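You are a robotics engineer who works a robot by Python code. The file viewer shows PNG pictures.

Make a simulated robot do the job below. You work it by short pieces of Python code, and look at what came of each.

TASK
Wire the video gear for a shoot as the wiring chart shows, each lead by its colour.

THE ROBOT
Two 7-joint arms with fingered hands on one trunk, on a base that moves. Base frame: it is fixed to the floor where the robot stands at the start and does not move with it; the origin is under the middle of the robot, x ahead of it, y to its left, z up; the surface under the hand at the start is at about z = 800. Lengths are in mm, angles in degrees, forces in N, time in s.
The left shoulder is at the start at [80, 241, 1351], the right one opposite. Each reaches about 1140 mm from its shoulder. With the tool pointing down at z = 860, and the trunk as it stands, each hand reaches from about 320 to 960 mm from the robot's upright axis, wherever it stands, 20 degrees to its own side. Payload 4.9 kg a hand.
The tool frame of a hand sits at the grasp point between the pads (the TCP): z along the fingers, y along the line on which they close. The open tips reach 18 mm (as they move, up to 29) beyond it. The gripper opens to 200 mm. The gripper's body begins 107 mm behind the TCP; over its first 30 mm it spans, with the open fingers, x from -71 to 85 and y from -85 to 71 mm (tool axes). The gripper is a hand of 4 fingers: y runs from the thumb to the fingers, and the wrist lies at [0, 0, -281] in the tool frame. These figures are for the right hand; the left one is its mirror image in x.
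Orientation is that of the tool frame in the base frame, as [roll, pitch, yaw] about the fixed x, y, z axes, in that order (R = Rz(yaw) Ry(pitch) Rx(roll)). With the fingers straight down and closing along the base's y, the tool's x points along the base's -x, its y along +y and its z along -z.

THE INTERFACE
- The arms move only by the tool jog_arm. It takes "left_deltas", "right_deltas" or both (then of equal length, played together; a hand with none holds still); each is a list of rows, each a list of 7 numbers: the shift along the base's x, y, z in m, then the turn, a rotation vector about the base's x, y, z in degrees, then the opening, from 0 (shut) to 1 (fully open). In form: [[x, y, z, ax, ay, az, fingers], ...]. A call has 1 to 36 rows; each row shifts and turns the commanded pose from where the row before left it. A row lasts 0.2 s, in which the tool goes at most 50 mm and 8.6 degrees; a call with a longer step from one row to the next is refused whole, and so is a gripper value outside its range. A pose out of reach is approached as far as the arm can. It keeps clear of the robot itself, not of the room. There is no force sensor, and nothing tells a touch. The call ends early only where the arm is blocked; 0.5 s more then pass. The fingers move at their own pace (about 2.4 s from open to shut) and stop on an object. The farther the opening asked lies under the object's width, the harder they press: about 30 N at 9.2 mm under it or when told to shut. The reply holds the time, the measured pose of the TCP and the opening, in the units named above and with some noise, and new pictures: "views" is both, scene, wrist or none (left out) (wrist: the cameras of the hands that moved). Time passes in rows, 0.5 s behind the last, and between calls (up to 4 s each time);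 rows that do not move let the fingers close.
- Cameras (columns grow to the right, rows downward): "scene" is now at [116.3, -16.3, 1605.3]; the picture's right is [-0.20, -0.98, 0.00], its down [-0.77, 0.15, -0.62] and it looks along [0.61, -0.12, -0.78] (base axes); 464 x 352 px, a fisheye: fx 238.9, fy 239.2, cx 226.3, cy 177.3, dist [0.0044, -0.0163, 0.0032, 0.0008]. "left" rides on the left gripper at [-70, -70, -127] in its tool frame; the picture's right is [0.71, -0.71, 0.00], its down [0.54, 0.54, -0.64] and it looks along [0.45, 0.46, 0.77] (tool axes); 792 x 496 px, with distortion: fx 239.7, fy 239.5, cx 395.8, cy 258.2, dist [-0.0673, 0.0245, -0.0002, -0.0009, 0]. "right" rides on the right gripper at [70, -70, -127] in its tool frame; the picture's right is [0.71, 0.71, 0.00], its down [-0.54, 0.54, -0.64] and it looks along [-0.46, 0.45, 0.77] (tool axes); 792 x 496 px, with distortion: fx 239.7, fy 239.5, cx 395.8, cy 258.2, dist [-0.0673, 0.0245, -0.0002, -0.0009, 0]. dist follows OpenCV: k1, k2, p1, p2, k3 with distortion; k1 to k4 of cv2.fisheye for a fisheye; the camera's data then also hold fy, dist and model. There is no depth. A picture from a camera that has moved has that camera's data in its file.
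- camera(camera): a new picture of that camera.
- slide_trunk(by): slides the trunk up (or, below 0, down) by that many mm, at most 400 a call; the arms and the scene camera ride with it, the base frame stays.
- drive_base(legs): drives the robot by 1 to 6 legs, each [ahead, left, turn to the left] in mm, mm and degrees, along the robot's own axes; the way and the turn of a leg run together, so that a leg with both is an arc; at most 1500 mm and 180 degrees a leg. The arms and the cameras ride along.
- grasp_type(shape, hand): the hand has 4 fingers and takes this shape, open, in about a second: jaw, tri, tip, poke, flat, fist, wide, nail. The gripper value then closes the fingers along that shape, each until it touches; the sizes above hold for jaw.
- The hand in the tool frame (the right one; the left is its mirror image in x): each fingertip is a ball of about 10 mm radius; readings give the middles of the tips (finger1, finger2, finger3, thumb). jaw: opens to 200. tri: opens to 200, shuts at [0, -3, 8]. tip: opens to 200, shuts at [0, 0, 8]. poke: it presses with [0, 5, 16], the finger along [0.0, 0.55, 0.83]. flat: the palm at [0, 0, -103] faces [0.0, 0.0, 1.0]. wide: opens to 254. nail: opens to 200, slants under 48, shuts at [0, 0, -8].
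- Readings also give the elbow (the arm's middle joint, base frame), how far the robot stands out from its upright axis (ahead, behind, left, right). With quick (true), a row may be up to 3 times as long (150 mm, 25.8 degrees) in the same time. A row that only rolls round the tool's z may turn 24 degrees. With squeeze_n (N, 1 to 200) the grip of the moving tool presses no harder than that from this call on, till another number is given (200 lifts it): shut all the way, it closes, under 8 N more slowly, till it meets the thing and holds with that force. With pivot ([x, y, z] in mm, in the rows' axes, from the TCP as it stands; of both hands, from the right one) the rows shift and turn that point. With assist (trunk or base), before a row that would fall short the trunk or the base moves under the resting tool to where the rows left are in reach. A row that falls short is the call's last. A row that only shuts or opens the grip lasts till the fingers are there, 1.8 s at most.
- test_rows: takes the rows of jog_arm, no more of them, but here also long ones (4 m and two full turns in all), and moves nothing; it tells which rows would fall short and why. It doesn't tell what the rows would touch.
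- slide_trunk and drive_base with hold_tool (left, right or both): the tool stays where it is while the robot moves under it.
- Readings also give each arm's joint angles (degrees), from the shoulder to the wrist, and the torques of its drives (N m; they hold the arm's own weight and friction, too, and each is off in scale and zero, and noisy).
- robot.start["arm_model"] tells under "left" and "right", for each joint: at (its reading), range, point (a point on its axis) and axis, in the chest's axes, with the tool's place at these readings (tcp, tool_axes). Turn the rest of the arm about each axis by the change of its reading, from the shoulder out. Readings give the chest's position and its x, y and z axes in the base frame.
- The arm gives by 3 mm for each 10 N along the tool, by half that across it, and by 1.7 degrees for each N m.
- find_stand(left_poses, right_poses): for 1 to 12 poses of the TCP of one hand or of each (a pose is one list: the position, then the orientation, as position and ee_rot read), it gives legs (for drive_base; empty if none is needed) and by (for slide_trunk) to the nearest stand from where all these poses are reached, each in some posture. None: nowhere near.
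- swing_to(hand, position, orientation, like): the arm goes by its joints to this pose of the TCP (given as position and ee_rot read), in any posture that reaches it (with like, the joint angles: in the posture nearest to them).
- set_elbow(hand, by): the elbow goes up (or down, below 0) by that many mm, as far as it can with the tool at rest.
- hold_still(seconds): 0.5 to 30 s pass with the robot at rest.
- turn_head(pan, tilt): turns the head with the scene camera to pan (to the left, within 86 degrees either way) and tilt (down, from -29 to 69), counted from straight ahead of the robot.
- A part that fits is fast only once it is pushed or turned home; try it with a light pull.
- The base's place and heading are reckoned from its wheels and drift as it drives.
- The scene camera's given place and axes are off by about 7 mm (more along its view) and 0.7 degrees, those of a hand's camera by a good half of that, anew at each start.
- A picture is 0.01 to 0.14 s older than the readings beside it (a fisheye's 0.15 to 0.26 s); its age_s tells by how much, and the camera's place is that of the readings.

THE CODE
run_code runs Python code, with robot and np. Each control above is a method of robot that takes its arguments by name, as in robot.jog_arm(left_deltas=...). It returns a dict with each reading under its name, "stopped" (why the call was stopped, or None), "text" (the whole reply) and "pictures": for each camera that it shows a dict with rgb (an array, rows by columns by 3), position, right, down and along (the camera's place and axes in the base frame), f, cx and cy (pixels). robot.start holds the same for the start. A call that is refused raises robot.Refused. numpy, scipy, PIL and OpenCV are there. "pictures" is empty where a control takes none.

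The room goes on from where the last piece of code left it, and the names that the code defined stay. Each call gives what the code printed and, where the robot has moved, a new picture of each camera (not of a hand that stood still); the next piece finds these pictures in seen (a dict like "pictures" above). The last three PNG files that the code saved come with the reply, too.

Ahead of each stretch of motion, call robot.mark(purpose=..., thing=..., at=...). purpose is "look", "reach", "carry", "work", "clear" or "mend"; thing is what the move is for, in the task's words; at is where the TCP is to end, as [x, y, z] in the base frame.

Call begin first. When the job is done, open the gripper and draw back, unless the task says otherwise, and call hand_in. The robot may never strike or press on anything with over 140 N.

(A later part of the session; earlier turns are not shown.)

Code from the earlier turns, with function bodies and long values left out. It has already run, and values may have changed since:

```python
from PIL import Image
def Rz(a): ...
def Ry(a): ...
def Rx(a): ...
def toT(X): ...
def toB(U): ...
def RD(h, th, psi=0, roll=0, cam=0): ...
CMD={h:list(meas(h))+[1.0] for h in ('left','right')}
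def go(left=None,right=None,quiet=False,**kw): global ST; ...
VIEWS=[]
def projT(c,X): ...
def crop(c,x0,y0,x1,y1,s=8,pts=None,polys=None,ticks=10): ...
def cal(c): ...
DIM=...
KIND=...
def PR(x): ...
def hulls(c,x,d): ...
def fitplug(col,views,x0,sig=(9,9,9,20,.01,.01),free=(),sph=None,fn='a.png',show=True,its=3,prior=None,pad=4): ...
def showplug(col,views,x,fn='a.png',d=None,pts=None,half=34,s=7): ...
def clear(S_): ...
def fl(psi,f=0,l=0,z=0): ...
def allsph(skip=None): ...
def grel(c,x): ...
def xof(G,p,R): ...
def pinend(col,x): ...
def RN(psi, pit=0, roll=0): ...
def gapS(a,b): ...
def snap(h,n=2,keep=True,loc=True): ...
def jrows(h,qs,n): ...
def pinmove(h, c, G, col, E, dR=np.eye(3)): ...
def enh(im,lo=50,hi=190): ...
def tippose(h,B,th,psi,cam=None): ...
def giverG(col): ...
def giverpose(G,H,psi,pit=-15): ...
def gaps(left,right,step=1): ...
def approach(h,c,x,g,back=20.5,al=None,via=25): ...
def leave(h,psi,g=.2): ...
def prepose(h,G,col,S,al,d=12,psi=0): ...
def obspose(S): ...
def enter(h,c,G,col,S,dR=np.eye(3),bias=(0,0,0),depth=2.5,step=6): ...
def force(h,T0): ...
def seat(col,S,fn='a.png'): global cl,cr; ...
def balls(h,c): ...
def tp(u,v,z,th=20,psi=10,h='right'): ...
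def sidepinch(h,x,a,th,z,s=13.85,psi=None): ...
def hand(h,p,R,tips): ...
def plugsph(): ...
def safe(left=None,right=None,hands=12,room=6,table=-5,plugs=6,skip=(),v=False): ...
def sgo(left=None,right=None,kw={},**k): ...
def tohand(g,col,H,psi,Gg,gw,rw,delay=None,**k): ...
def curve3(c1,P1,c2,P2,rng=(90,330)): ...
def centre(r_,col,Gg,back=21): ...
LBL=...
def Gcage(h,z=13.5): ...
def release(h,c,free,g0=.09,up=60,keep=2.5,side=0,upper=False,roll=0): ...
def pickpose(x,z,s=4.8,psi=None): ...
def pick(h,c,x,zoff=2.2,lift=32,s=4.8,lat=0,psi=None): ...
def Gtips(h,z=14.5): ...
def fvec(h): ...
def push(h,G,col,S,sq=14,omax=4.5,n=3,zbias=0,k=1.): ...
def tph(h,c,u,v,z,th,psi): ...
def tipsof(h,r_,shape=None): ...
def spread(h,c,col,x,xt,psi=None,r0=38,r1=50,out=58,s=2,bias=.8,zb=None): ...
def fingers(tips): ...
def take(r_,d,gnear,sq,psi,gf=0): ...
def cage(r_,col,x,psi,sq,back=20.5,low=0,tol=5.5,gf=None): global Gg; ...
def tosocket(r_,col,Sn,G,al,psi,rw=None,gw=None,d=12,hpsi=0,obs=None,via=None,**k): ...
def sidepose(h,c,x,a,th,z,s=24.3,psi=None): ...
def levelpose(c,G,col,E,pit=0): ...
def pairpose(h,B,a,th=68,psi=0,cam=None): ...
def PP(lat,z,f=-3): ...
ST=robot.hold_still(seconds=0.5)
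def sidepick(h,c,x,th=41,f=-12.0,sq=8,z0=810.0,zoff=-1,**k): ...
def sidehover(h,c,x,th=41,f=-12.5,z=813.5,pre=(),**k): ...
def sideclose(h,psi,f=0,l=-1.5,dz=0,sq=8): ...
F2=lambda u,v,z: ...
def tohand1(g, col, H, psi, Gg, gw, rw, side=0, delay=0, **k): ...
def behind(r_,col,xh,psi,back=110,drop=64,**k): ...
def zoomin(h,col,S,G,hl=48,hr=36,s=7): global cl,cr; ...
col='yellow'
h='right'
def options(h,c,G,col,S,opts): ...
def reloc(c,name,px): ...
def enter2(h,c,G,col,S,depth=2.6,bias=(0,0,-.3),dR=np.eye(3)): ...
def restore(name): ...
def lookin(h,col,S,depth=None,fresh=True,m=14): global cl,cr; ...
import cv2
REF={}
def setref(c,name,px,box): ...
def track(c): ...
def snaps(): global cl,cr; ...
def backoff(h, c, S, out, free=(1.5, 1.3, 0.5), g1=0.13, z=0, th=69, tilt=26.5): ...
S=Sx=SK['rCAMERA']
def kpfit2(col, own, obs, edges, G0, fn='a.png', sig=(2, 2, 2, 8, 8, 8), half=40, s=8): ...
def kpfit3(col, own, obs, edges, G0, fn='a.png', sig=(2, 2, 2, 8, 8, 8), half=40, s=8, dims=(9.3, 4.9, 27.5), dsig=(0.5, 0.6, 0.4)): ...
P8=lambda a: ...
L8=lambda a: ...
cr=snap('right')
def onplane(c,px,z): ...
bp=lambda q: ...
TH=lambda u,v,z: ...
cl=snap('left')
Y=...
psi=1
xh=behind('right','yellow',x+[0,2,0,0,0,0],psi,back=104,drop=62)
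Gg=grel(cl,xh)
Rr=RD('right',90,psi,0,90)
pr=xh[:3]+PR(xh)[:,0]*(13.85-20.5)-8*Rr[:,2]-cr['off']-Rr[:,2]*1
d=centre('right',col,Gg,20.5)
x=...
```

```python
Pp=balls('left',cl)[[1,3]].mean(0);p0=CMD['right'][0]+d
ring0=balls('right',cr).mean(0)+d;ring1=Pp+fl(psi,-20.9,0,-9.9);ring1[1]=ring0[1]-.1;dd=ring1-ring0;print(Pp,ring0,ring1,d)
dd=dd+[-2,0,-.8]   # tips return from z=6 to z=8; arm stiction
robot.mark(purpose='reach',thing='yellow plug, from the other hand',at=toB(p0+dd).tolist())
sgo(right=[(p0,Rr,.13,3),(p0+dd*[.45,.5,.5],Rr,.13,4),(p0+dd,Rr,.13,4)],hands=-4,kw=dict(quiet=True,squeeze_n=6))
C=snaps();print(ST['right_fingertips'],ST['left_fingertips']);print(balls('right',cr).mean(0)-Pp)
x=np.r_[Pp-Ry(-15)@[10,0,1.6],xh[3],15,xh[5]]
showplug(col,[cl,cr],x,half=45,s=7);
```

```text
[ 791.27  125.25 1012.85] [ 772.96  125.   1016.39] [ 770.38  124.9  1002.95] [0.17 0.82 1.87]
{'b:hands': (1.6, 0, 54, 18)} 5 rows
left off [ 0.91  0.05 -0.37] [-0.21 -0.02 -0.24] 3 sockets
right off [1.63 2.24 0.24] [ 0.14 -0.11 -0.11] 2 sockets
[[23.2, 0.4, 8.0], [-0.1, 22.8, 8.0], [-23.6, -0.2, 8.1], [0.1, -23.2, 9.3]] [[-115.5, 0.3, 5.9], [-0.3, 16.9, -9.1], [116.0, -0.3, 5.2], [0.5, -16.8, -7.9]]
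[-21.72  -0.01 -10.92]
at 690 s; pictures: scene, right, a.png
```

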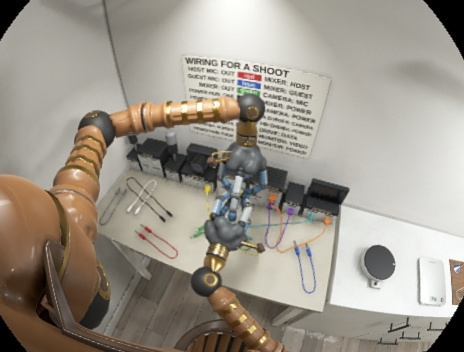

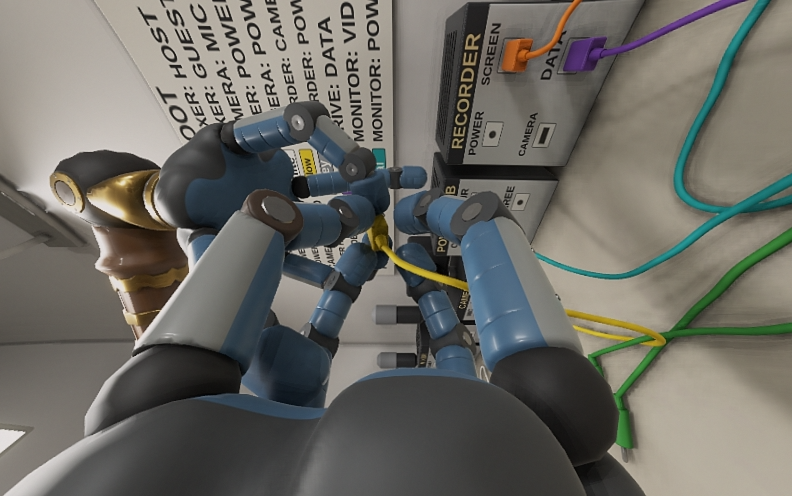

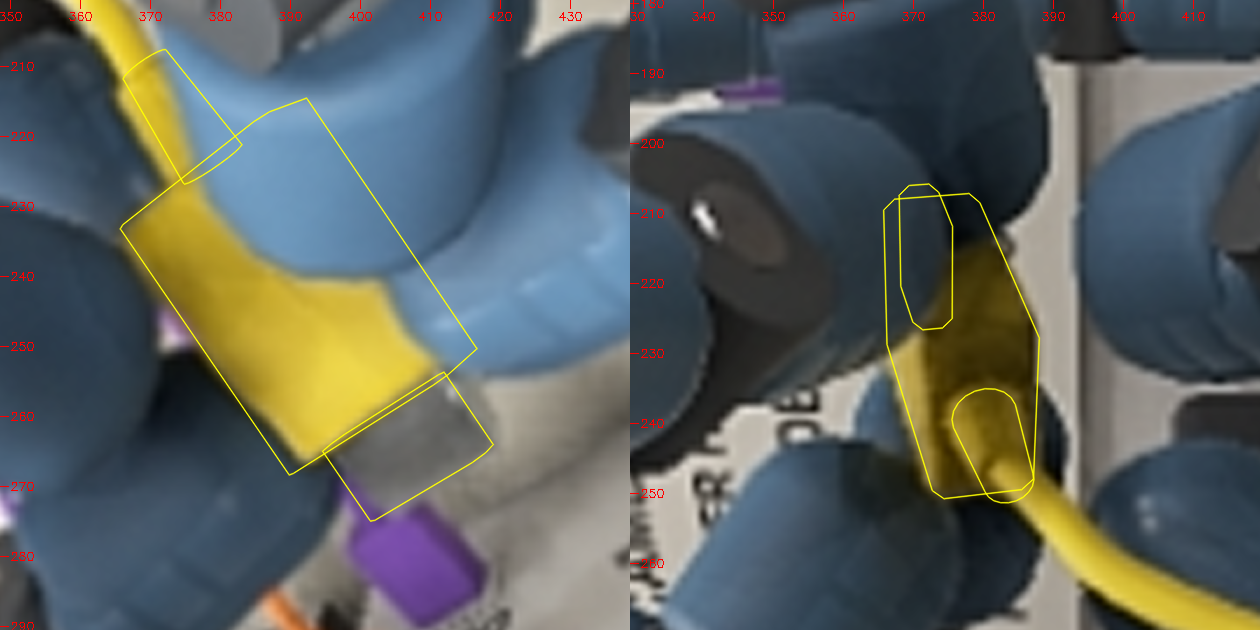

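```python
S_keep=S
obs=[(cl,(-1,-1,1),(366.3,233.0),.5),(cl,(0,-1,1),(392.2,266.5),.5),(cr,(-1,1,1),(373,249.6),.7),(cr,(-1,1,-1),(386.6,249.1),.7),(cr,(-1,-1,-1),(387.3,227.4),.9),(cr,(-38.7,0,0),(382.7,246.5),.9),(cl,(-38.7,0,0),(367.5,209),1.)]
x,G=kpfit3(col,cr,obs,[(cr,(-1,-1),(382.3,214.5),.7)],grel(cr,x),sig=(1.2,1.2,1.2,5,6,5),half=45,s=7)
print((balls('right',cr)-x[:3])@PR(x));print((balls('left',cl)[[1,3]]-x[:3])@PR(x))
```

```text
res [-0.4  0.4  0.1  0.3  0.3  0.4 -0.4 -0.2  0.3 -0.   0.6  1.6 -0.1  0.9  0. ] dims [ 8.75  4.71 27.5 ] 
plug [ 781.53  125.65 1008.13    3.87   13.07    4.1 ] pin-socket [-101.25   38.02  173.91] +- [0.36 0.56 0.76]
[[-18.   -17.03 -18.3 ]
 [-16.2   15.18 -20.29]
 [ -8.72  17.74  11.63]
 [ -9.35 -15.25  13.55]]
[[ 10.55 -16.98   4.11]
 [ 10.15  16.53   0.26]]
at 690 s; pictures: a.png
```

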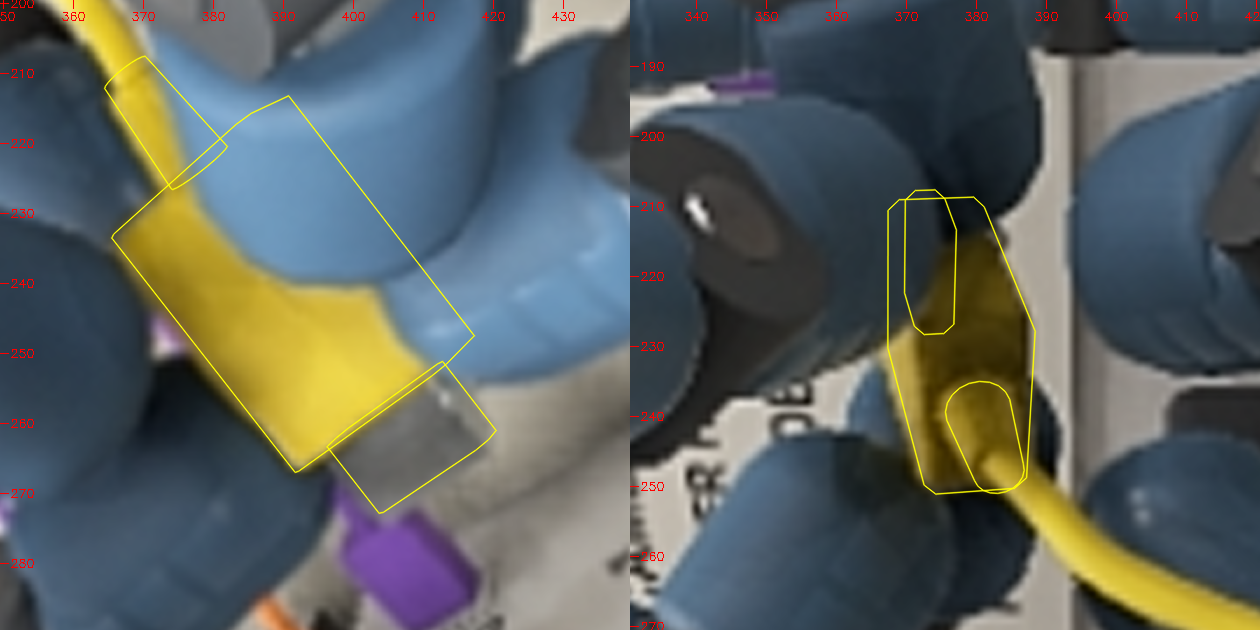

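```python
p,R,_=CMD['right'];R1=Rz(2)@Rx(3.5)@R;p1=p+R@[0,0,8]-R1@[0,0,8]+[0,0,.3]
sgo(right=[(p1,R1,.13,3,2),(None,None,0)],hands=-4,kw=dict(quiet=True,squeeze_n=6))
C=snaps();t=np.array(ST['right_fingertips']);print(t,np.hypot(t[:,0],t[:,1]),ST['left_fingertips'])
x1=np.r_[Pp-Rz(x[3])@Ry(-20)@[10.3,0,2.1],x[3],20,x[5]]
showplug(col,[cl,cr],x1,half=45,s=7);print((balls('right',cr)-x1[:3])@PR(x1))
```

```text
{'b:hands': (3.0, 0, 54, 36)} 4 rows
left off [ 0.89 -0.19 -0.01] [-0.21 -0.01 -0.23] 3 sockets
right off [1.47 2.53 0.86] [-0.03 -0.07  0.01] 2 sockets
[[ 16.7   0.2   9.2]
 [ -0.4  17.6   9. ]
 [-21.4   0.1   8. ]
 [  0.6 -23.3   8.2]] [16.7  17.6  21.4  23.31] [[-115.5, 0.3, 5.9], [-0.3, 16.9, -9.1], [116.0, -0.3, 5.2], [0.5, -16.8, -7.9]]
[[-17.3  -10.03 -11.38]
 [-16.71  14.36 -11.99]
 [ -8.35  17.05  13.92]
 [ -8.94 -15.02  15.41]]
at 692 s; pictures: scene, right, a.png
```

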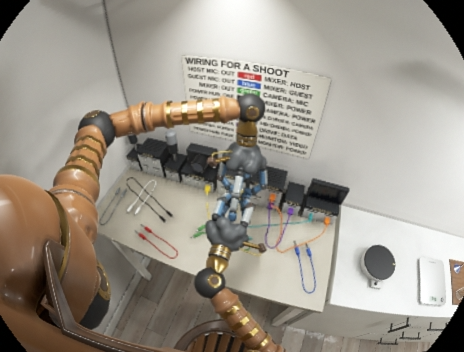

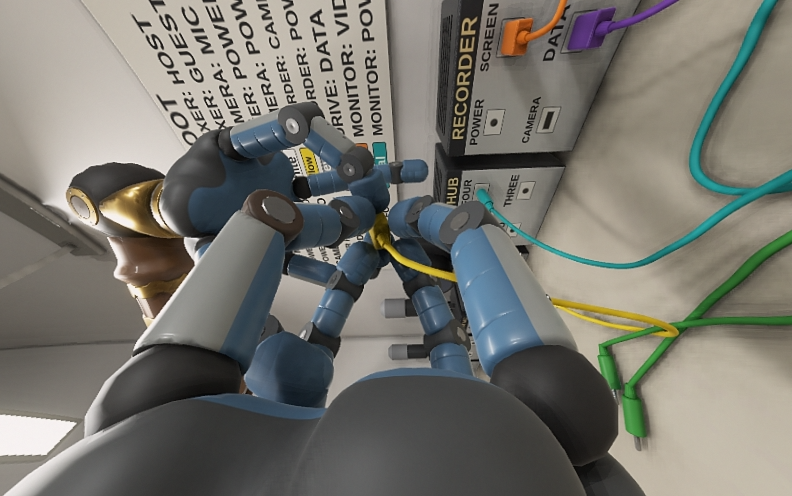

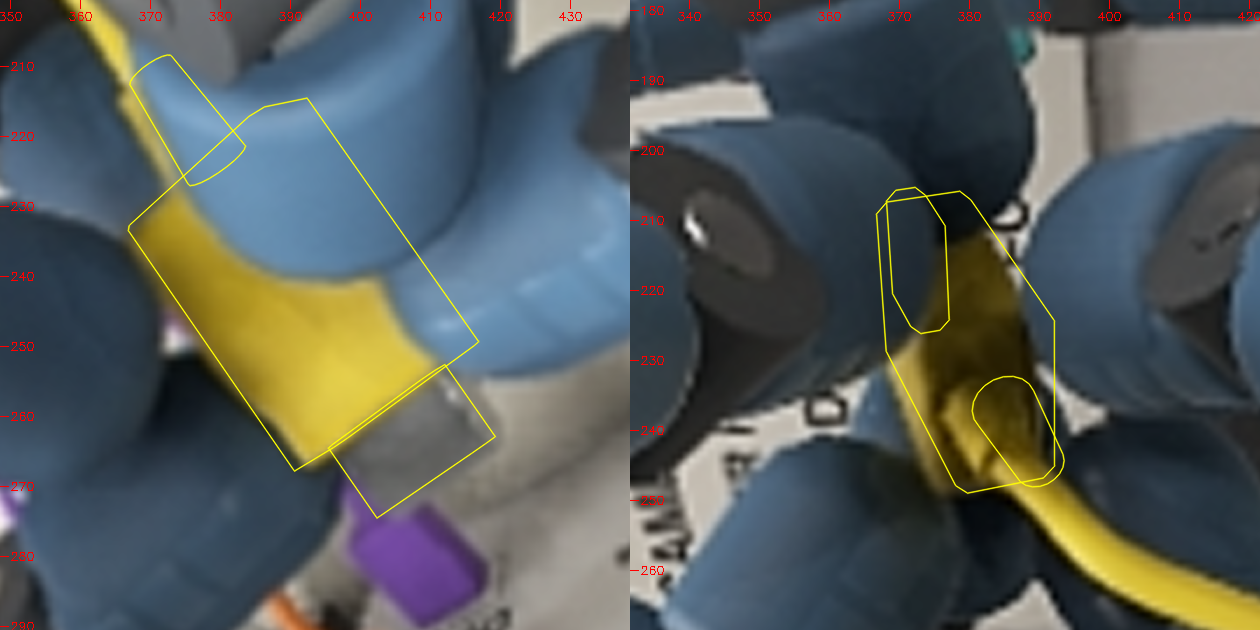

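```python
obs=[(cl,(-1,-1,1),(367,233.0),.5),(cl,(0,-1,1),(392.5,266.5),.5),(cr,(-1,1,1),(375.7,248.6),.7),(cr,(-1,1,-1),(389.3,246.5),1.2),(cr,(-38.7,0,0),(385.7,244.5),.9),(cl,(-38.7,0,0),(368.5,208.5),1.2)]
x,G=kpfit3(col,cr,obs,[(cr,(-1,-1),(382,212),.7),(cr,(1,1),(368.6,229),.7)],grel(cr,x1+[0,0,1,0,-5,0]),sig=(1.,1.,1.,5,6,5),half=45,s=7)
Bp=(balls('right',cr)-x[:3])@PR(x);print(Bp)
r_=np.hypot(t[:,0],t[:,1]);ch=cr['tcp'][1].T@(balls('right',cr).mean(0)-cr['tcp'][0])
for ex in (0,4,7,10):
    Rh=G[1].T;ph=S+[-13.85,0,0]-Rh@G[0];c_=ph+Rh@ch;Rh=Ry(ex)@Rh;ph=c_-Rh@ch
    Hs=hand('right',ph,Rh,t);C_=clear(Hs);print(ex,'tilt %.1f head %.1f'%(np.degrees(np.arcsin(-Rh[2,2])),np.degrees(np.arctan2(Rh[1,2],Rh[0,2]))),'table',C_['table'],'rec',C_['rec'],gapS(Hs,plugsph()))
```

```text
res [-0.4  0.5  0.1  0.4  0.4  0.1 -0.3  0.4  0.8  1.9 -0.3  1.6  0.2 -0. ] dims [ 8.6   4.71 27.52] 
plug [ 781.8   125.25 1008.05    5.09   16.04    5.36] pin-socket [-101.3    38.05  174.93] +- [0.32 0.48 0.46]
[[-16.34 -10.85 -13.03]
 [-15.34  13.5  -14.28]
 [ -8.78  16.83  12.07]
 [ -9.97 -15.18  14.42]]
0 tilt 15.6 head -3.7 table (np.float64(-6.667347556632194), 30) rec (np.float64(12.208385829606755), 36) (np.float64(17.3), 63, 20)
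4 tilt 19.6 head -3.8 table (np.float64(-2.7137659061555723), 30) rec (np.float64(11.3616174499831), 36) (np.float64(15.0), 63, 20)
7 tilt 22.6 head -3.8 table (np.float64(0.339031214666079), 30) rec (np.float64(10.741265950337834), 36) (np.float64(13.4), 63, 20)
10 tilt 25.6 head -3.9 table (np.float64(3.4576446993786476), 30) rec (np.float64(10.135428272439754), 36) (np.float64(11.8), 64, 20)
at 692 s; pictures: a.png
```

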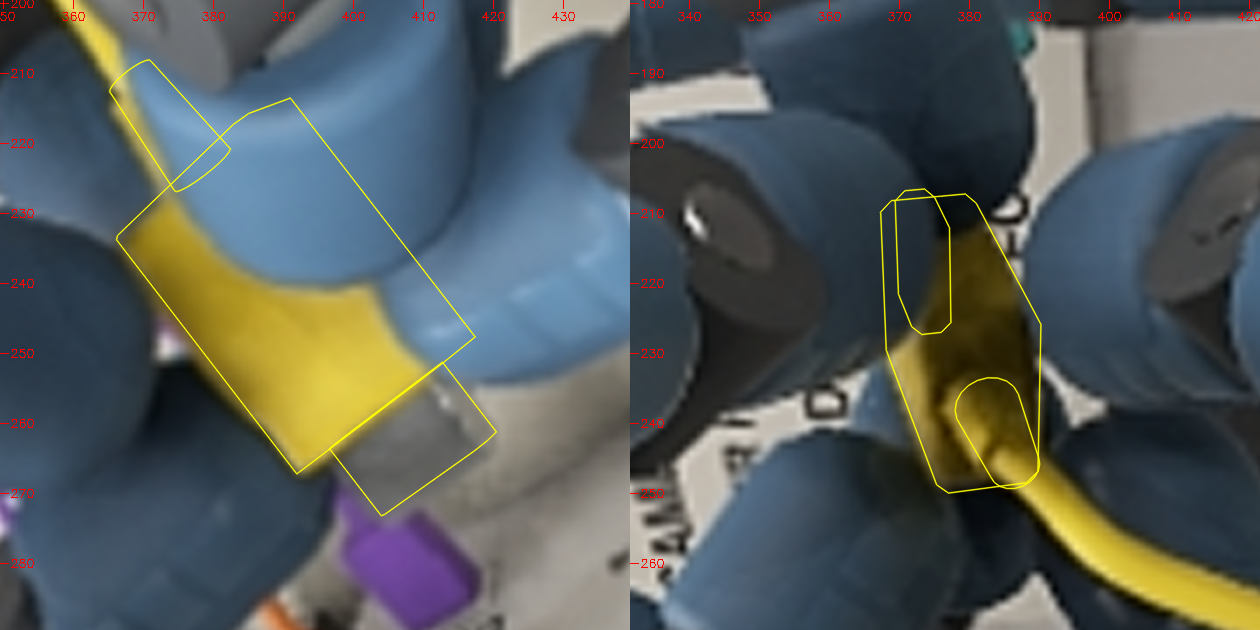

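```python
p,R,_=CMD['right']
sgo(right=[(p+[1.2,0,-5],R,0,2.5)],hands=-4,kw=dict(quiet=True))
C=snaps();t=np.array(ST['right_fingertips']);print(t,np.hypot(t[:,0],t[:,1]),ST['left_fingertips'])
Pp=balls('left',cl)[[1,3]].mean(0)
x1=np.r_[Pp-Rz(x[3])@Ry(-24)@[10.3,0,2.1],x[3],24,x[5]]
showplug(col,[cl,cr],x1,half=35,s=9);print((balls('right',cr)-x1[:3])@PR(x1))
```

```text
{'b:hands': (1.3, 2, 19, 54)} 3 rows
left off [ 0.8  -0.18 -0.54] [-0.22 -0.02 -0.2 ] 3 sockets
right off [1.31 2.81 1.7 ] [-0.04 -0.15  0.03] 2 sockets
[[ 14.   -0.1   7.1]
 [  0.2  15.3   8.2]
 [-18.6   0.3   8. ]
 [ -0.4 -22.2   8.2]] [14.  15.3 18.6 22.2] [[-115.5, 0.3, 5.9], [1.3, 17.1, -9.4], [116.0, -0.3, 5.2], [0.2, -15.7, -8.0]]
[[-20.32  -7.7  -10.15]
 [-18.59  12.78 -12.72]
 [ -9.04  16.08   9.11]
 [ -9.28 -12.55  13.34]]
at 693 s; pictures: scene, right, a.png
```

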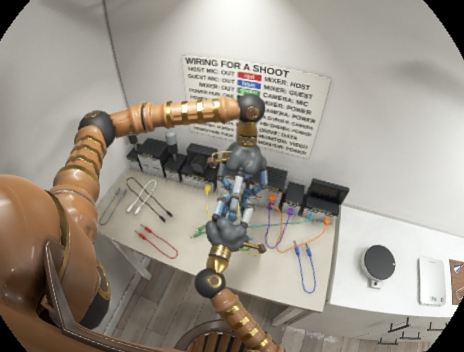

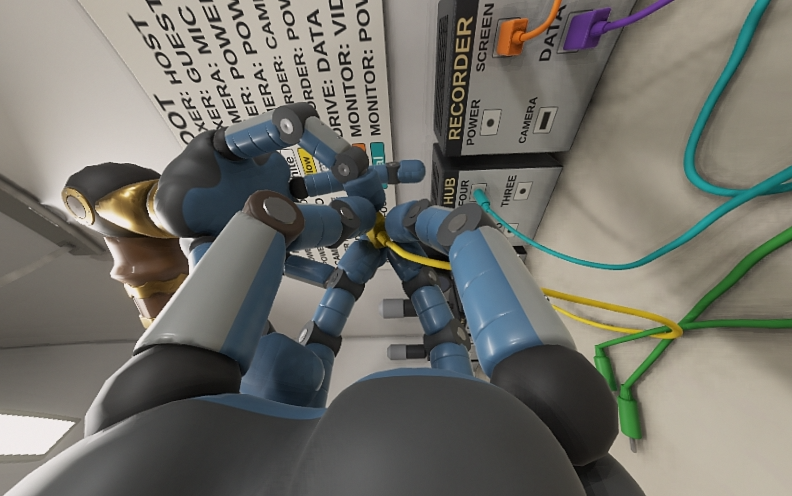

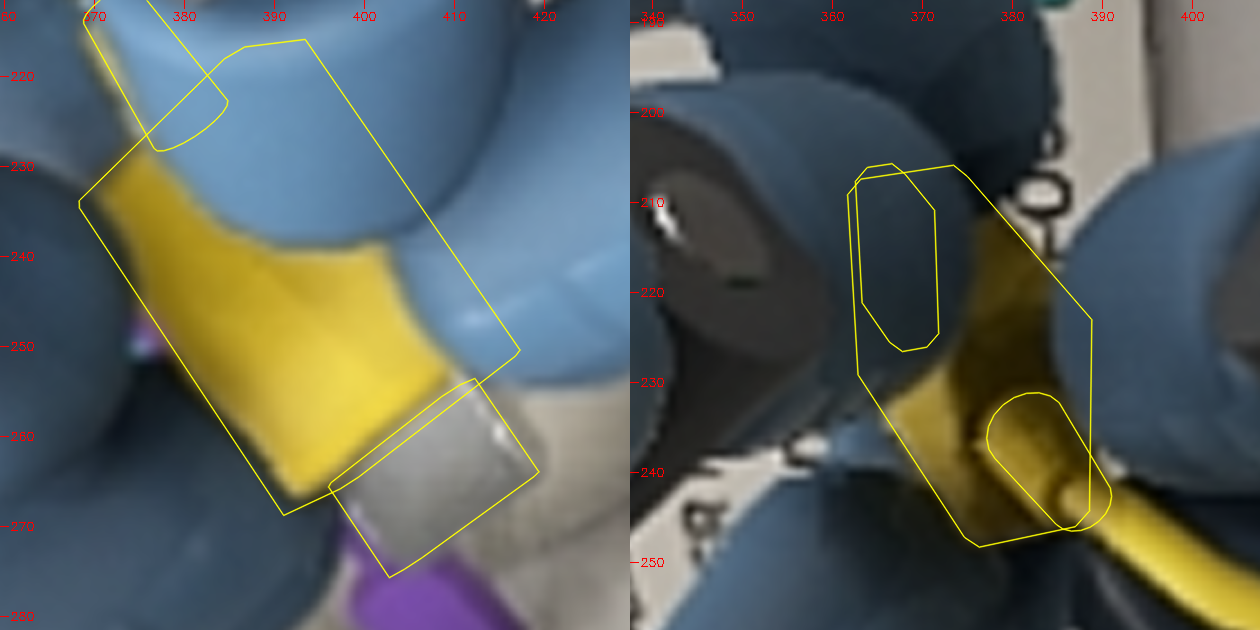

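```python
p,R,_=CMD['left']
robot.mark(purpose='clear',thing='yellow plug, handed over',at=toB(p+fl(5,38,0,55)).tolist())
go(left=[(p+[4,0,0],R,.17,45)],squeeze_n=200,quiet=True)
C=snaps();t=np.array(ST['right_fingertips']);print(t,np.hypot(t[:,0],t[:,1]),ST['left_fingertips'])
showplug(col,[cl,cr],x1,half=35,s=9);
```

```text
left off [ 0.3  -1.71 -0.18] [-0.15 -0.06 -0.05] 3 sockets
right off [0.72 2.52 1.51] [-0.15  0.01 -0.18] 2 sockets
[[ 14.8  -0.1   7. ]
 [ -0.6  10.7   5.6]
 [-15.9  -1.    6.3]
 [  0.1 -18.7   7.7]] [14.8  10.72 15.93 18.7 ] [[-144.2, 1.5, -10.8], [0.2, 27.0, -8.0], [143.4, 0.3, -11.5], [0.0, -26.9, -7.9]]
at 694 s; pictures: scene, left, a.png
```

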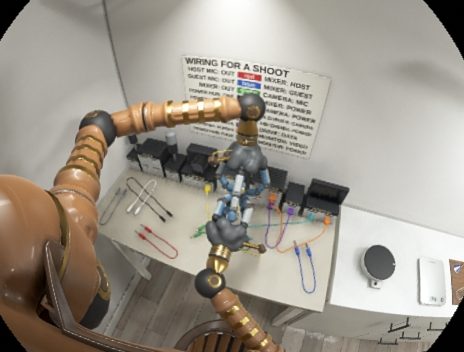

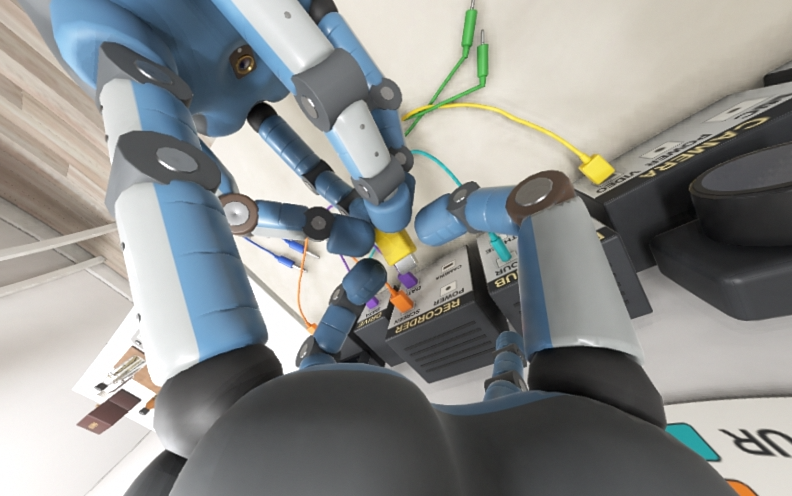

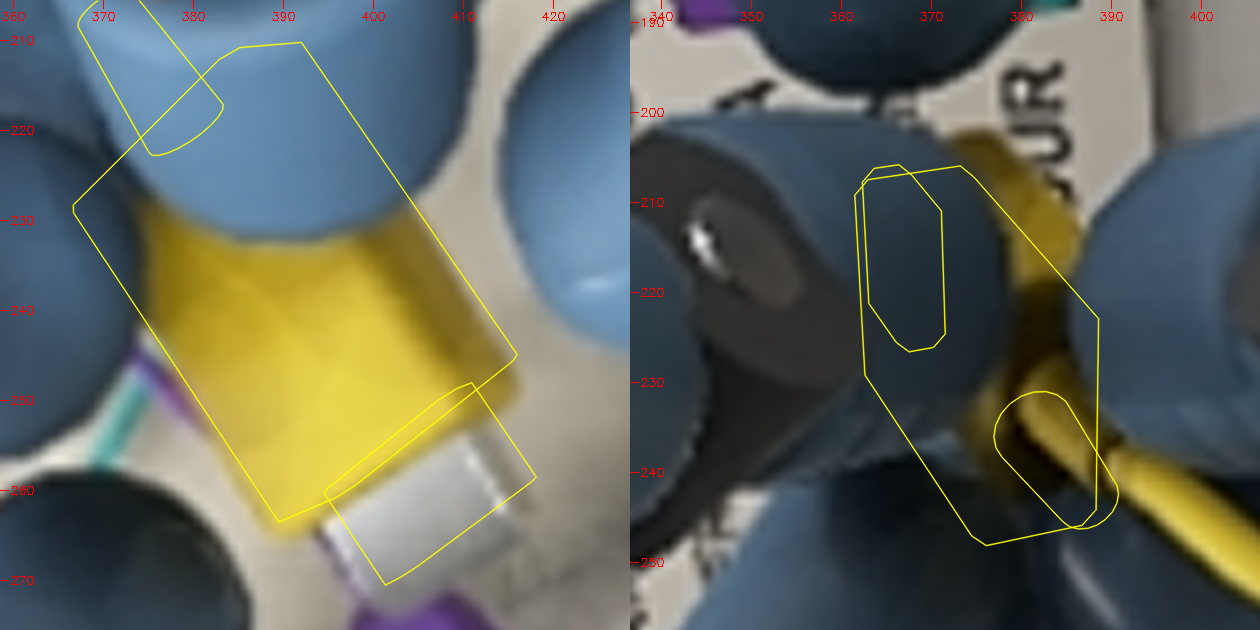

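```python
Image.fromarray(np.hstack([crop(cal(cl),365,220,430,285,11),crop(cal(cr),355,192,420,257,11)])).save('b.png')
obs=[(cl,(0,-1,1),(389.7,264.8),.5),(cl,(0,1,1),(412,251.5),.7),(cl,(0,1,-1),(416.3,248.5),.7),(cr,(-38.7,0,0),(389.3,239.3),.7),(cr,(0,-1,-1),(376.3,202),.8),(cr,(-1,-1,-1),(387,213.5),1.2)]
x,G=kpfit3(col,cr,obs,[(cl,(-1,1),(380.5,251.3),.5),(cl,(1,-1),(404.5,229.3),.5)],grel(cr,x1+[3,-2,1,0,0,0]),sig=(3,3,3,8,8,10),half=35,s=9)
Bp=(balls('right',cr)-x[:3])@PR(x);print(Bp)
```

```text
res [ 0.5  2.  -0.3 -1.7  0.5 -0.2  0.4  0.3 -0.3 -0.8  1.3  3.2  0.2  1.2] dims [ 9.37  4.87 27.12] 
plug [ 785.8   122.56 1004.05    3.48   22.02   -2.57] pin-socket [-98.    34.72 173.09] +- [0.29 0.43 0.7 ]
[[-22.2   -5.59  -9.27]
 [-21.68  12.51  -3.99]
 [-13.82  13.13  13.6 ]
 [-12.86 -10.69  11.93]]
at 694 s; pictures: b.png, a.png
```

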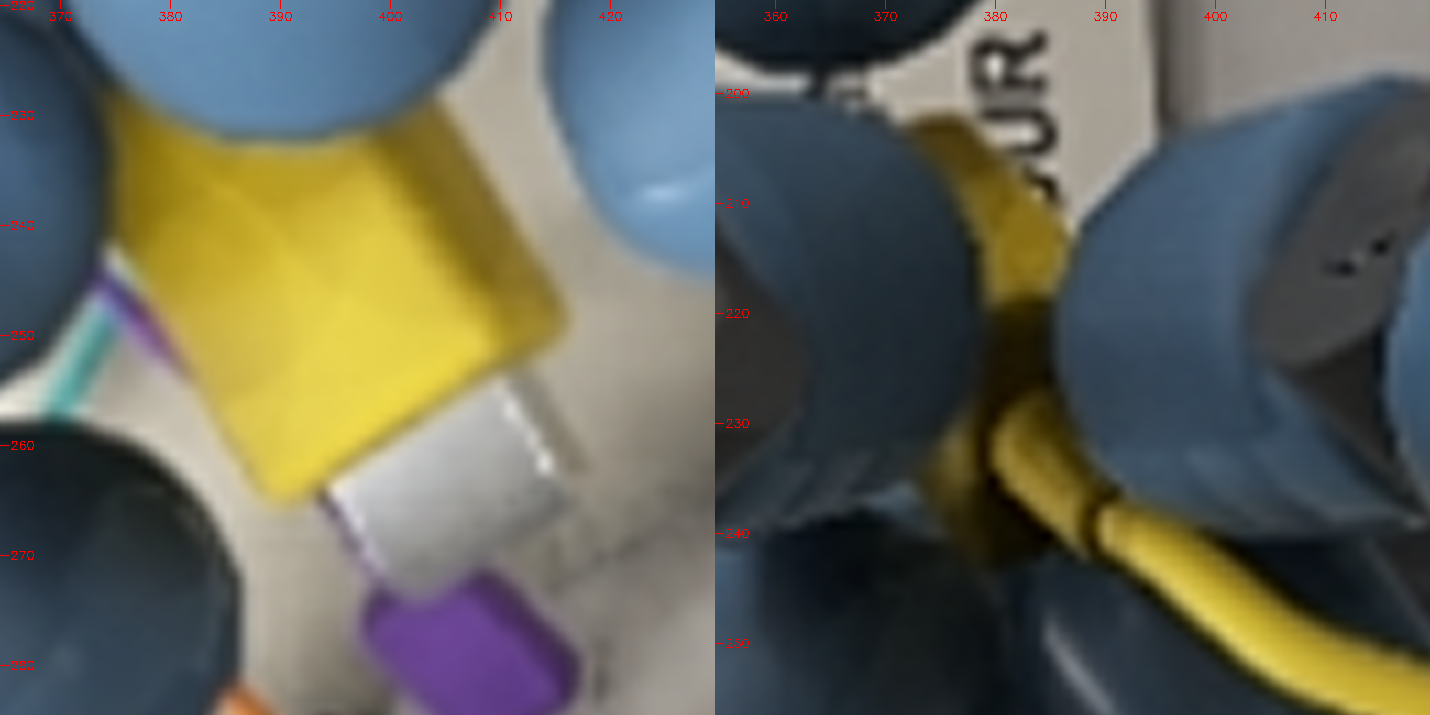

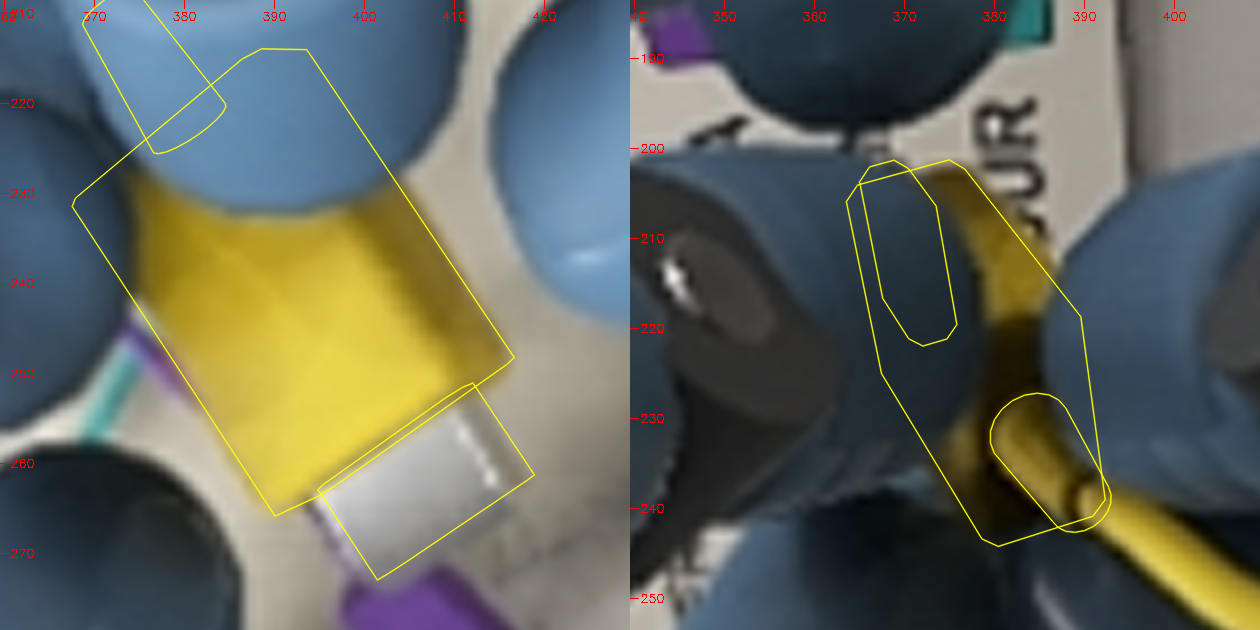

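```python
vo=[v_ for v_ in VIEWS if v_['h']=='left' and abs(v_['tcp'][0][1]-293)<3][-1];print(toT(vo['position'])-S)
pL,RL=obspose(S);pL=pL+[0,-14,12];print(pL)
Rh=Rz(-1.5)@G[1].T;pe=S+[-9,0,0]-Rh@(G[0]+G[1][:,0]*21.85)
print(pe,'tilt %.1f head %.1f'%(np.degrees(np.arcsin(-Rh[2,2])),np.degrees(np.arctan2(Rh[1,2],Rh[0,2]))))
p,R,_=CMD['left'];wl0=[(p+fl(5,24,0,15),R,.2,30),(p+fl(5,34,0,55),R,.2,40)];p0=wl0[-1][0]
gw=wl0+[(p0+[-10,20,22],RN(0,-10),None,22),((785,240,1090),RN(-35,0),None,28),((765,298,1040),RN(-90,0),None,28),(pL+[0,15,50],RN(-118,0,4),None,30),(pL,RL,None,18)]
rw=[(None,None,None)]*8+[((776,100,980),Ry(5)@Rx(3)@CMD['right'][1],None,16,4),((803,86,915),Ry(-4)@Rh,None,20,4),(pe+[-24,-1,16],Rh,None,20,4),(pe,Rh,None,10,2)]
safe(left=gw,right=rw,hands=-3,v=True)
```

```text
[-65.62 226.59 197.74]
[759.02 279.06 913.16]
[848.82  94.09 843.09] tilt 22.0 head -1.2
{'l:back': (21.7, 2, 36), 'r:table': (0.8, 23, 12), 'b:hands': (15.6, 23, 36, 73)} 24 rows
left [  40.   79. -109.  102.   68. -107. -155.    0.] [ 71.  82. -80. 126.  95. -74. -22.   0.]
right [-15.  -7. -47. 100. -82. -65. -70.   0.] [-11.   2. -41. 114. -56. -56. -64.   0.]
at 694 s; pictures: scene
```

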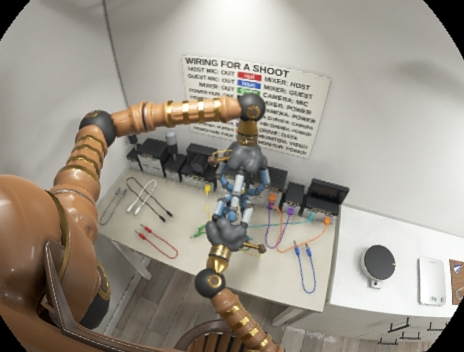

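```python
robot.mark(purpose='carry',thing='yellow lead to '+LBL['rCAMERA'],at=toB(pe).tolist())
REF.clear();go(left=gw,right=rw);T0=np.array(ST['right_joint torques'])
C=snaps();t=np.array(ST['right_fingertips']);print(t,np.hypot(t[:,0],t[:,1]))
x=xof(G,*cr['tcp']);print(x,pinend(col,x)-S)
ims=[]
for c in (cl,cr):
    cc=cal(c);m=projT(cc,S+[-14,0,0])[0].astype(int);hf=45 if c is cl else 35
    ims.append(cv2.resize(crop(cc,m[0]-hf,m[1]-hf,m[0]+hf,m[1]+hf,9,polys=hulls(cc,x,DIM['hdmi']),pts=projT(cc,np.array([S]))),(800,800)))
Image.fromarray(np.hstack(ims)).save('a.png')
```

```text
left pos [758.04 278.17 915.4 ] err [-0.98 -0.9   2.24] rot [-0.14 -0.02 -0.3 ] gap 40.1 q [  72.2   76.5 -105.2  127.1   65.8  -80.5 -157.1] el [ 470.4   615.07 1234.2 ]
right pos [850.36  96.84 844.6 ] err [1.54 2.75 1.51] rot [-0.02 -0.07 -0.29] gap 17.7 q [ -6.2   2.8 -47.1 100.2 -55.8 -63.5 -65.9] el [ 341.06 -227.55  905.8 ]
left off [-1.23 -1.64  1.4 ] [-0.09 -0.05 -0.25] 1 sockets
right off [1.64 2.25 0.93] [-0.05 -0.02 -0.28] 2 sockets
[[ 14.8  -0.1   7. ]
 [ -0.6  10.7   5.6]
 [-15.8   0.3   7.2]
 [  0.  -17.8   6.3]] [14.8  10.72 15.8  17.8 ]
[874.8   91.76 840.1   -1.78   0.02  -0.05] [-7.38  2.02  0.95]
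at 700 s; pictures: scene, right, left, a.png
```

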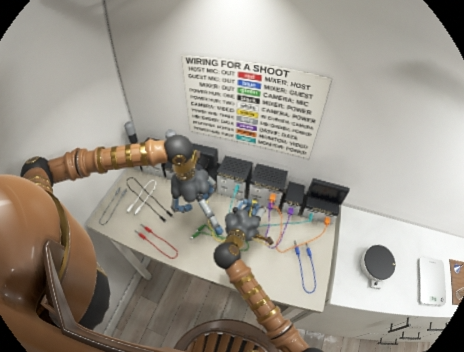

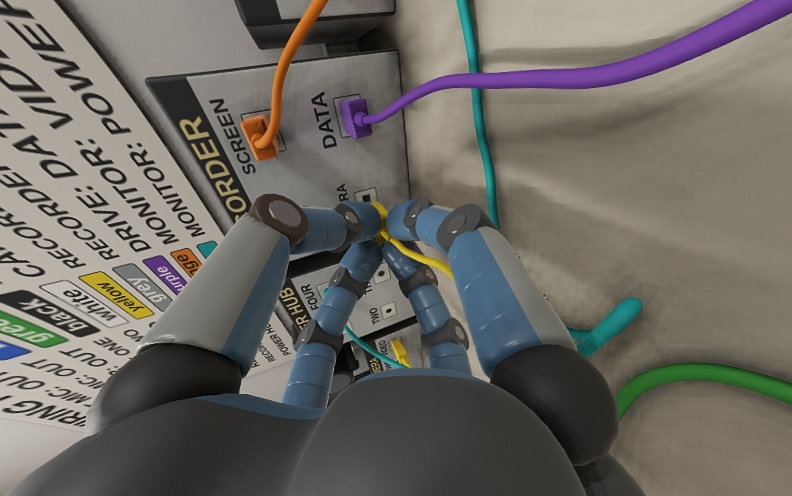

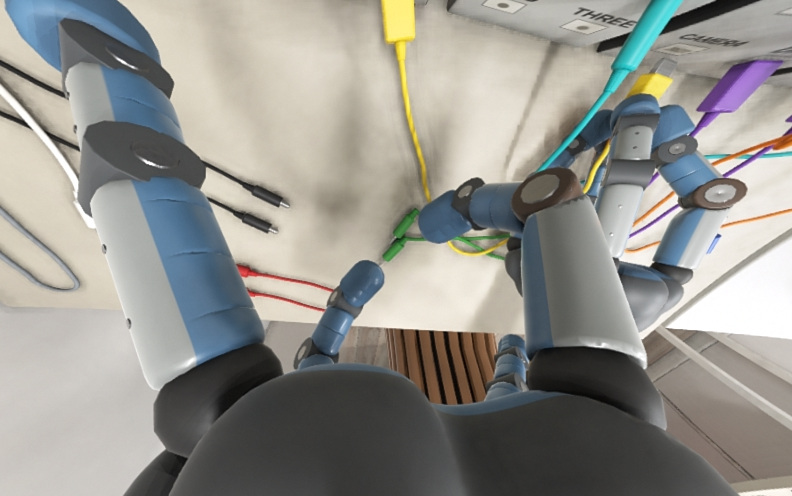

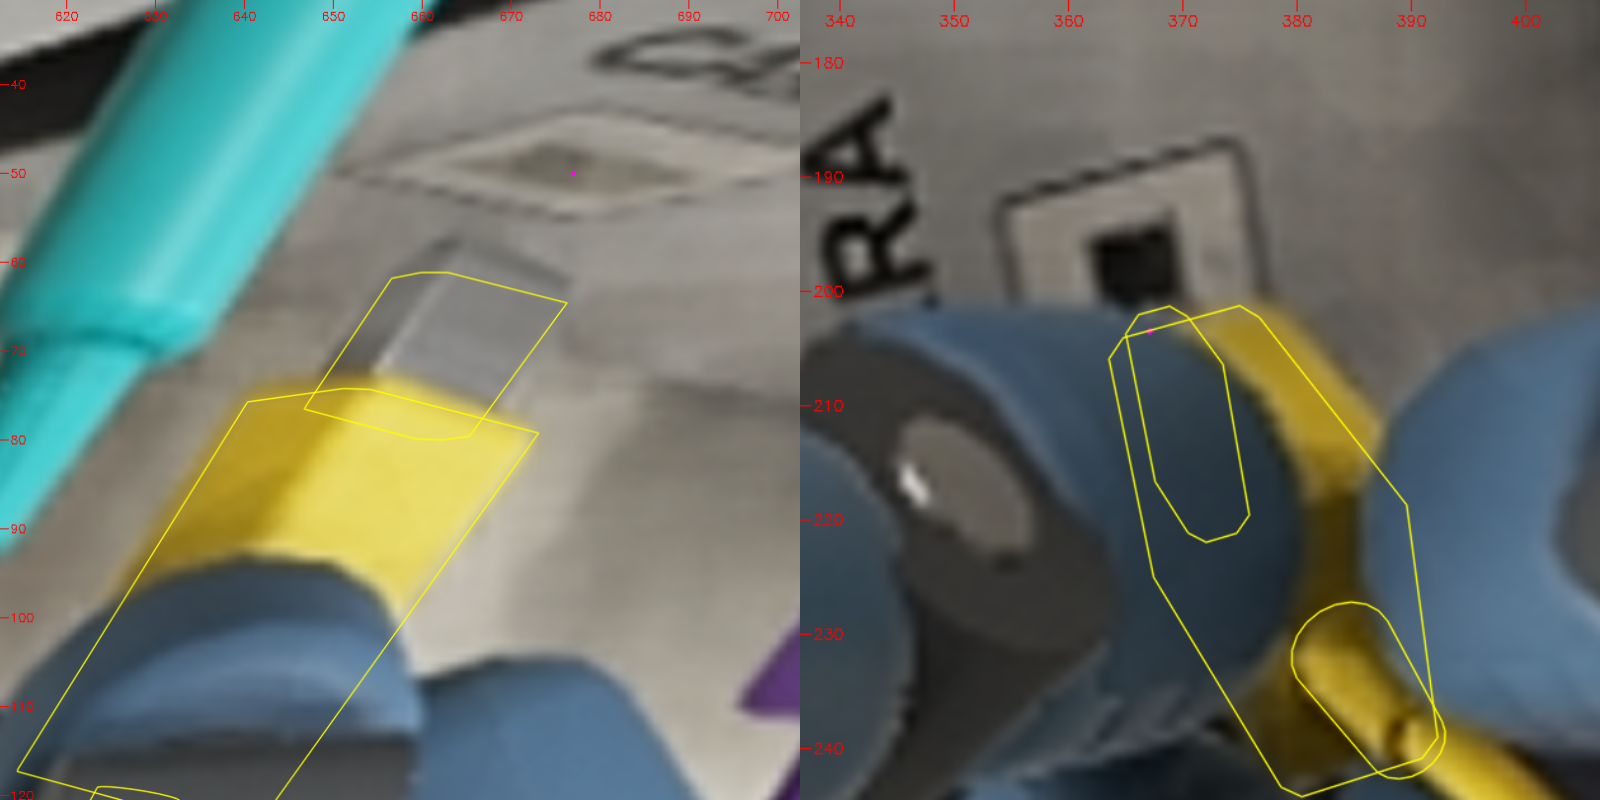

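```python
cl=snap('left',5);cr=snap('right',5);reloc(cl,'rCAMERA',(676.9,49.6));setref(cl,'rCAMERA',(676.9,49.6),(672,28,722,48))
Image.fromarray(np.hstack([crop(cal(cl),622,42,692,104,14,ticks=5),enh(crop(cal(cr),355,188,399,250,14,ticks=5),10,200)])).save('a.png')
```

```text
left off [-1.23 -1.64  1.41] [-0.09 -0.05 -0.25] 1 sockets
right off [1.65 2.25 0.92] [-0.05 -0.02 -0.28] 2 sockets
off [-1.3  -1.37  1.71]
at 700 s; pictures: a.png
```

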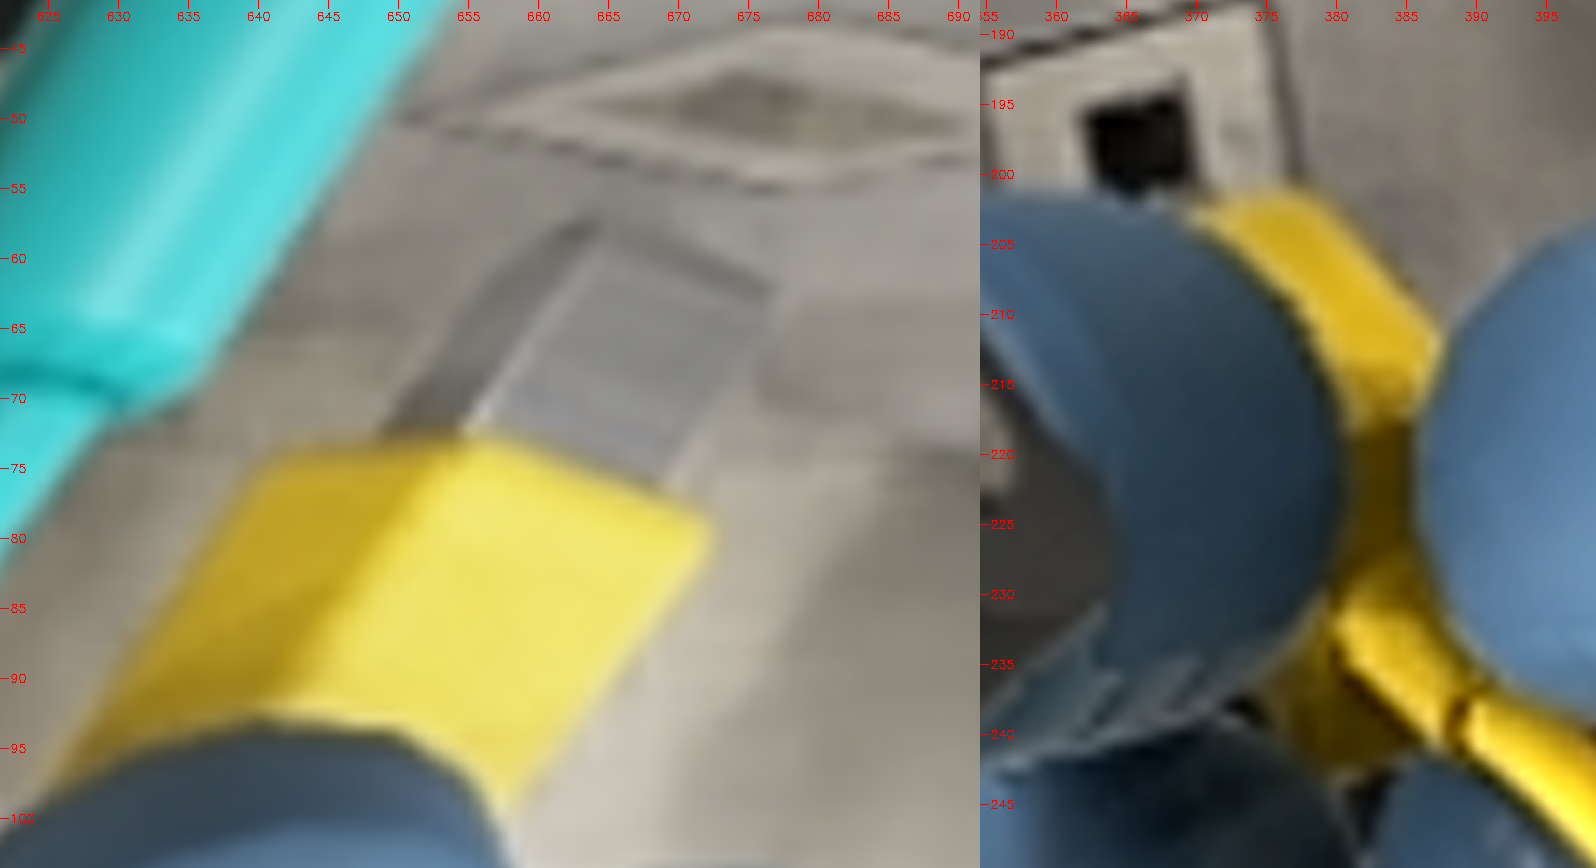

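```python
obs=[(cl,(0,1,-1),(640.6,74.0),.5),(cl,(0,1,1),(654.8,72.6),.6),(cl,(0,-1,1),(673.2,78.4),.5),(cl,(6.5,.75,.46),(663.3,58.8),1.),(cl,(6.5,-.75,.46),(677.2,62.5),1.),
 (cr,(0,-1,-1),(377.3,200.5),.5),(cr,(-1,1,1),(379.3,243.2),.8),(cr,(-38.7,0,0),(389,239),.6)]
ed=[(cl,(1,-1),(625,97.5),.4),(cl,(1,1),(641.3,92),.6),(cl,(-1,1),(658,99.3),.4),(cr,(-1,-1),(387.5,211.2),.4)]
x,G=kpfit3(col,cr,obs,ed,G,sig=(2,2,2,6,6,8),half=36,s=10)
print((balls('right',cr)-x[:3])@PR(x))
```

```text
res [-0.1 -1.3  0.4 -1.3  1.  -1.  -1.7  2.4 -1.4  3.4  0.6 -0.3 -1.1  0.   2.3 -1.   0.5  0.3  0.1 -1.8] dims [ 9.68  5.04 27.6 ] 
plug [875.94  91.7  839.39  -2.12   0.66   5.34] pin-socket [-6.25  1.83  0.48] +- [0.15 0.41 0.39]
[[-23.39  -6.46  -7.73]
 [-22.91  12.06  -4.19]
 [-14.4   15.21  11.92]
 [-15.27  -8.75  13.75]]
at 700 s; pictures: a.png
```

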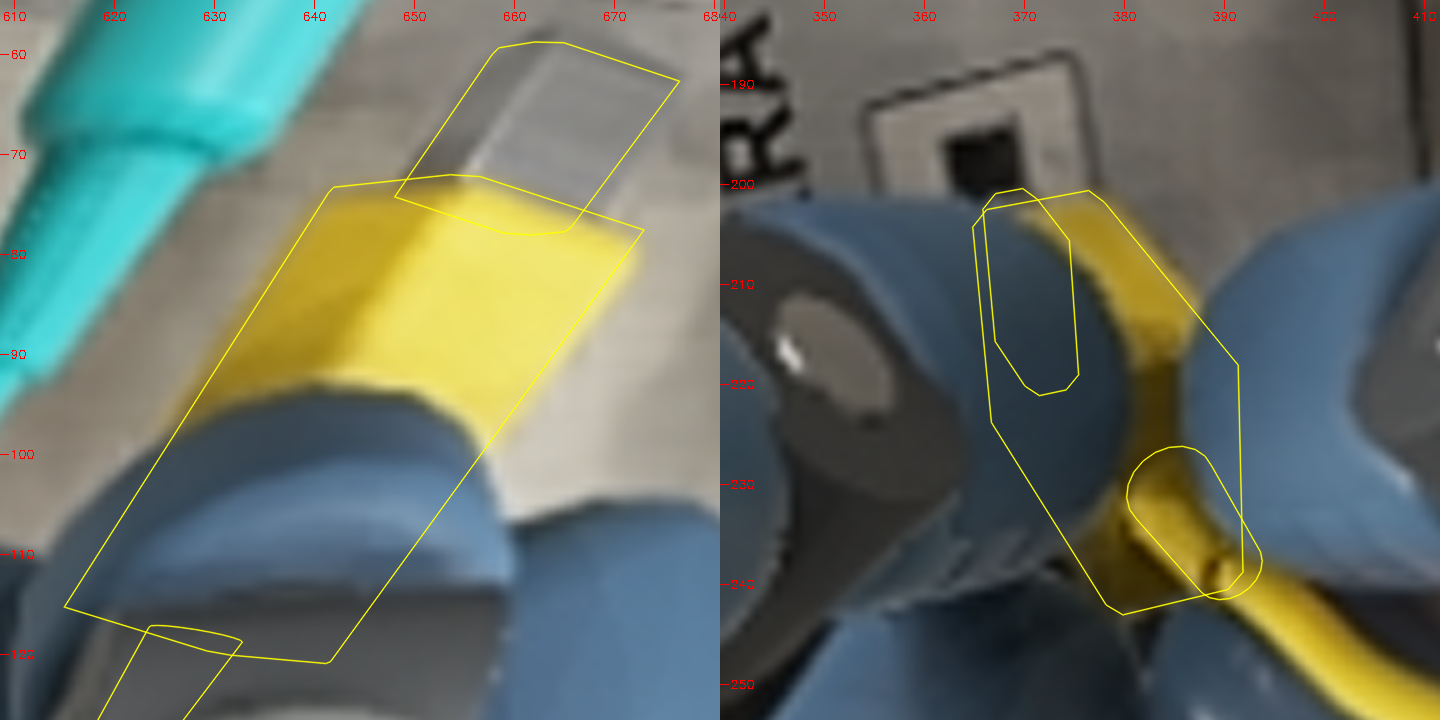

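```python
dR=Rz(2)@Rx(-3.5);pa,Ra=pinmove(h,cr,G,col,S+[-2.6,-.2,0],dR)
robot.mark(purpose='work',thing='yellow plug into '+LBL['rCAMERA'],at=toB(pa+[11,0,0]).tolist())
sgo(right=[(pa,Ra,None,3,2)],kw=dict(quiet=True),table=-4)
C=snaps();x=xof(G,*cr['tcp']);print(x,pinend(col,x)-S)
def two(x,hl=32,hr=26,du=-8,fn='a.png'):
    ims=[]
    for c,hf in ((cl,hl),(cr,hr)):
        cc=cal(c);m=projT(cc,S+[du,0,0])[0].astype(int);b=(m[0]-hf,m[1]-int(hf*.75),m[0]+hf,m[1]+int(hf*.75),int(400/hf))
        ims.append(cv2.resize(np.vstack([crop(cc,*b,polys=hulls(cc,x,DIM[KIND[col]])[:3],pts=projT(cc,np.array([S])),ticks=5),enh(crop(cc,*b,ticks=5),10,220)]),(800,1200)))
    Image.fromarray(np.hstack(ims)).save(fn)
two(x)
```

```text
{'r:table': (1.2, 0, 12), 'b:hands': (17.3, 0, 36, 73)} 3 rows
left off [-0.77 -2.62  1.07] [-0.06 -0.11 -0.1 ] 1 sockets
right off [2.32 0.91 0.65] [-0.5   0.03 -0.32] 3 sockets
shift [-2.25  1.84] off [-1.12 -2.4   1.69]
[880.23  87.5  838.58  -0.11   0.71   1.39] [-1.94 -1.61 -0.31]
at 700 s; pictures: scene, right, a.png
```

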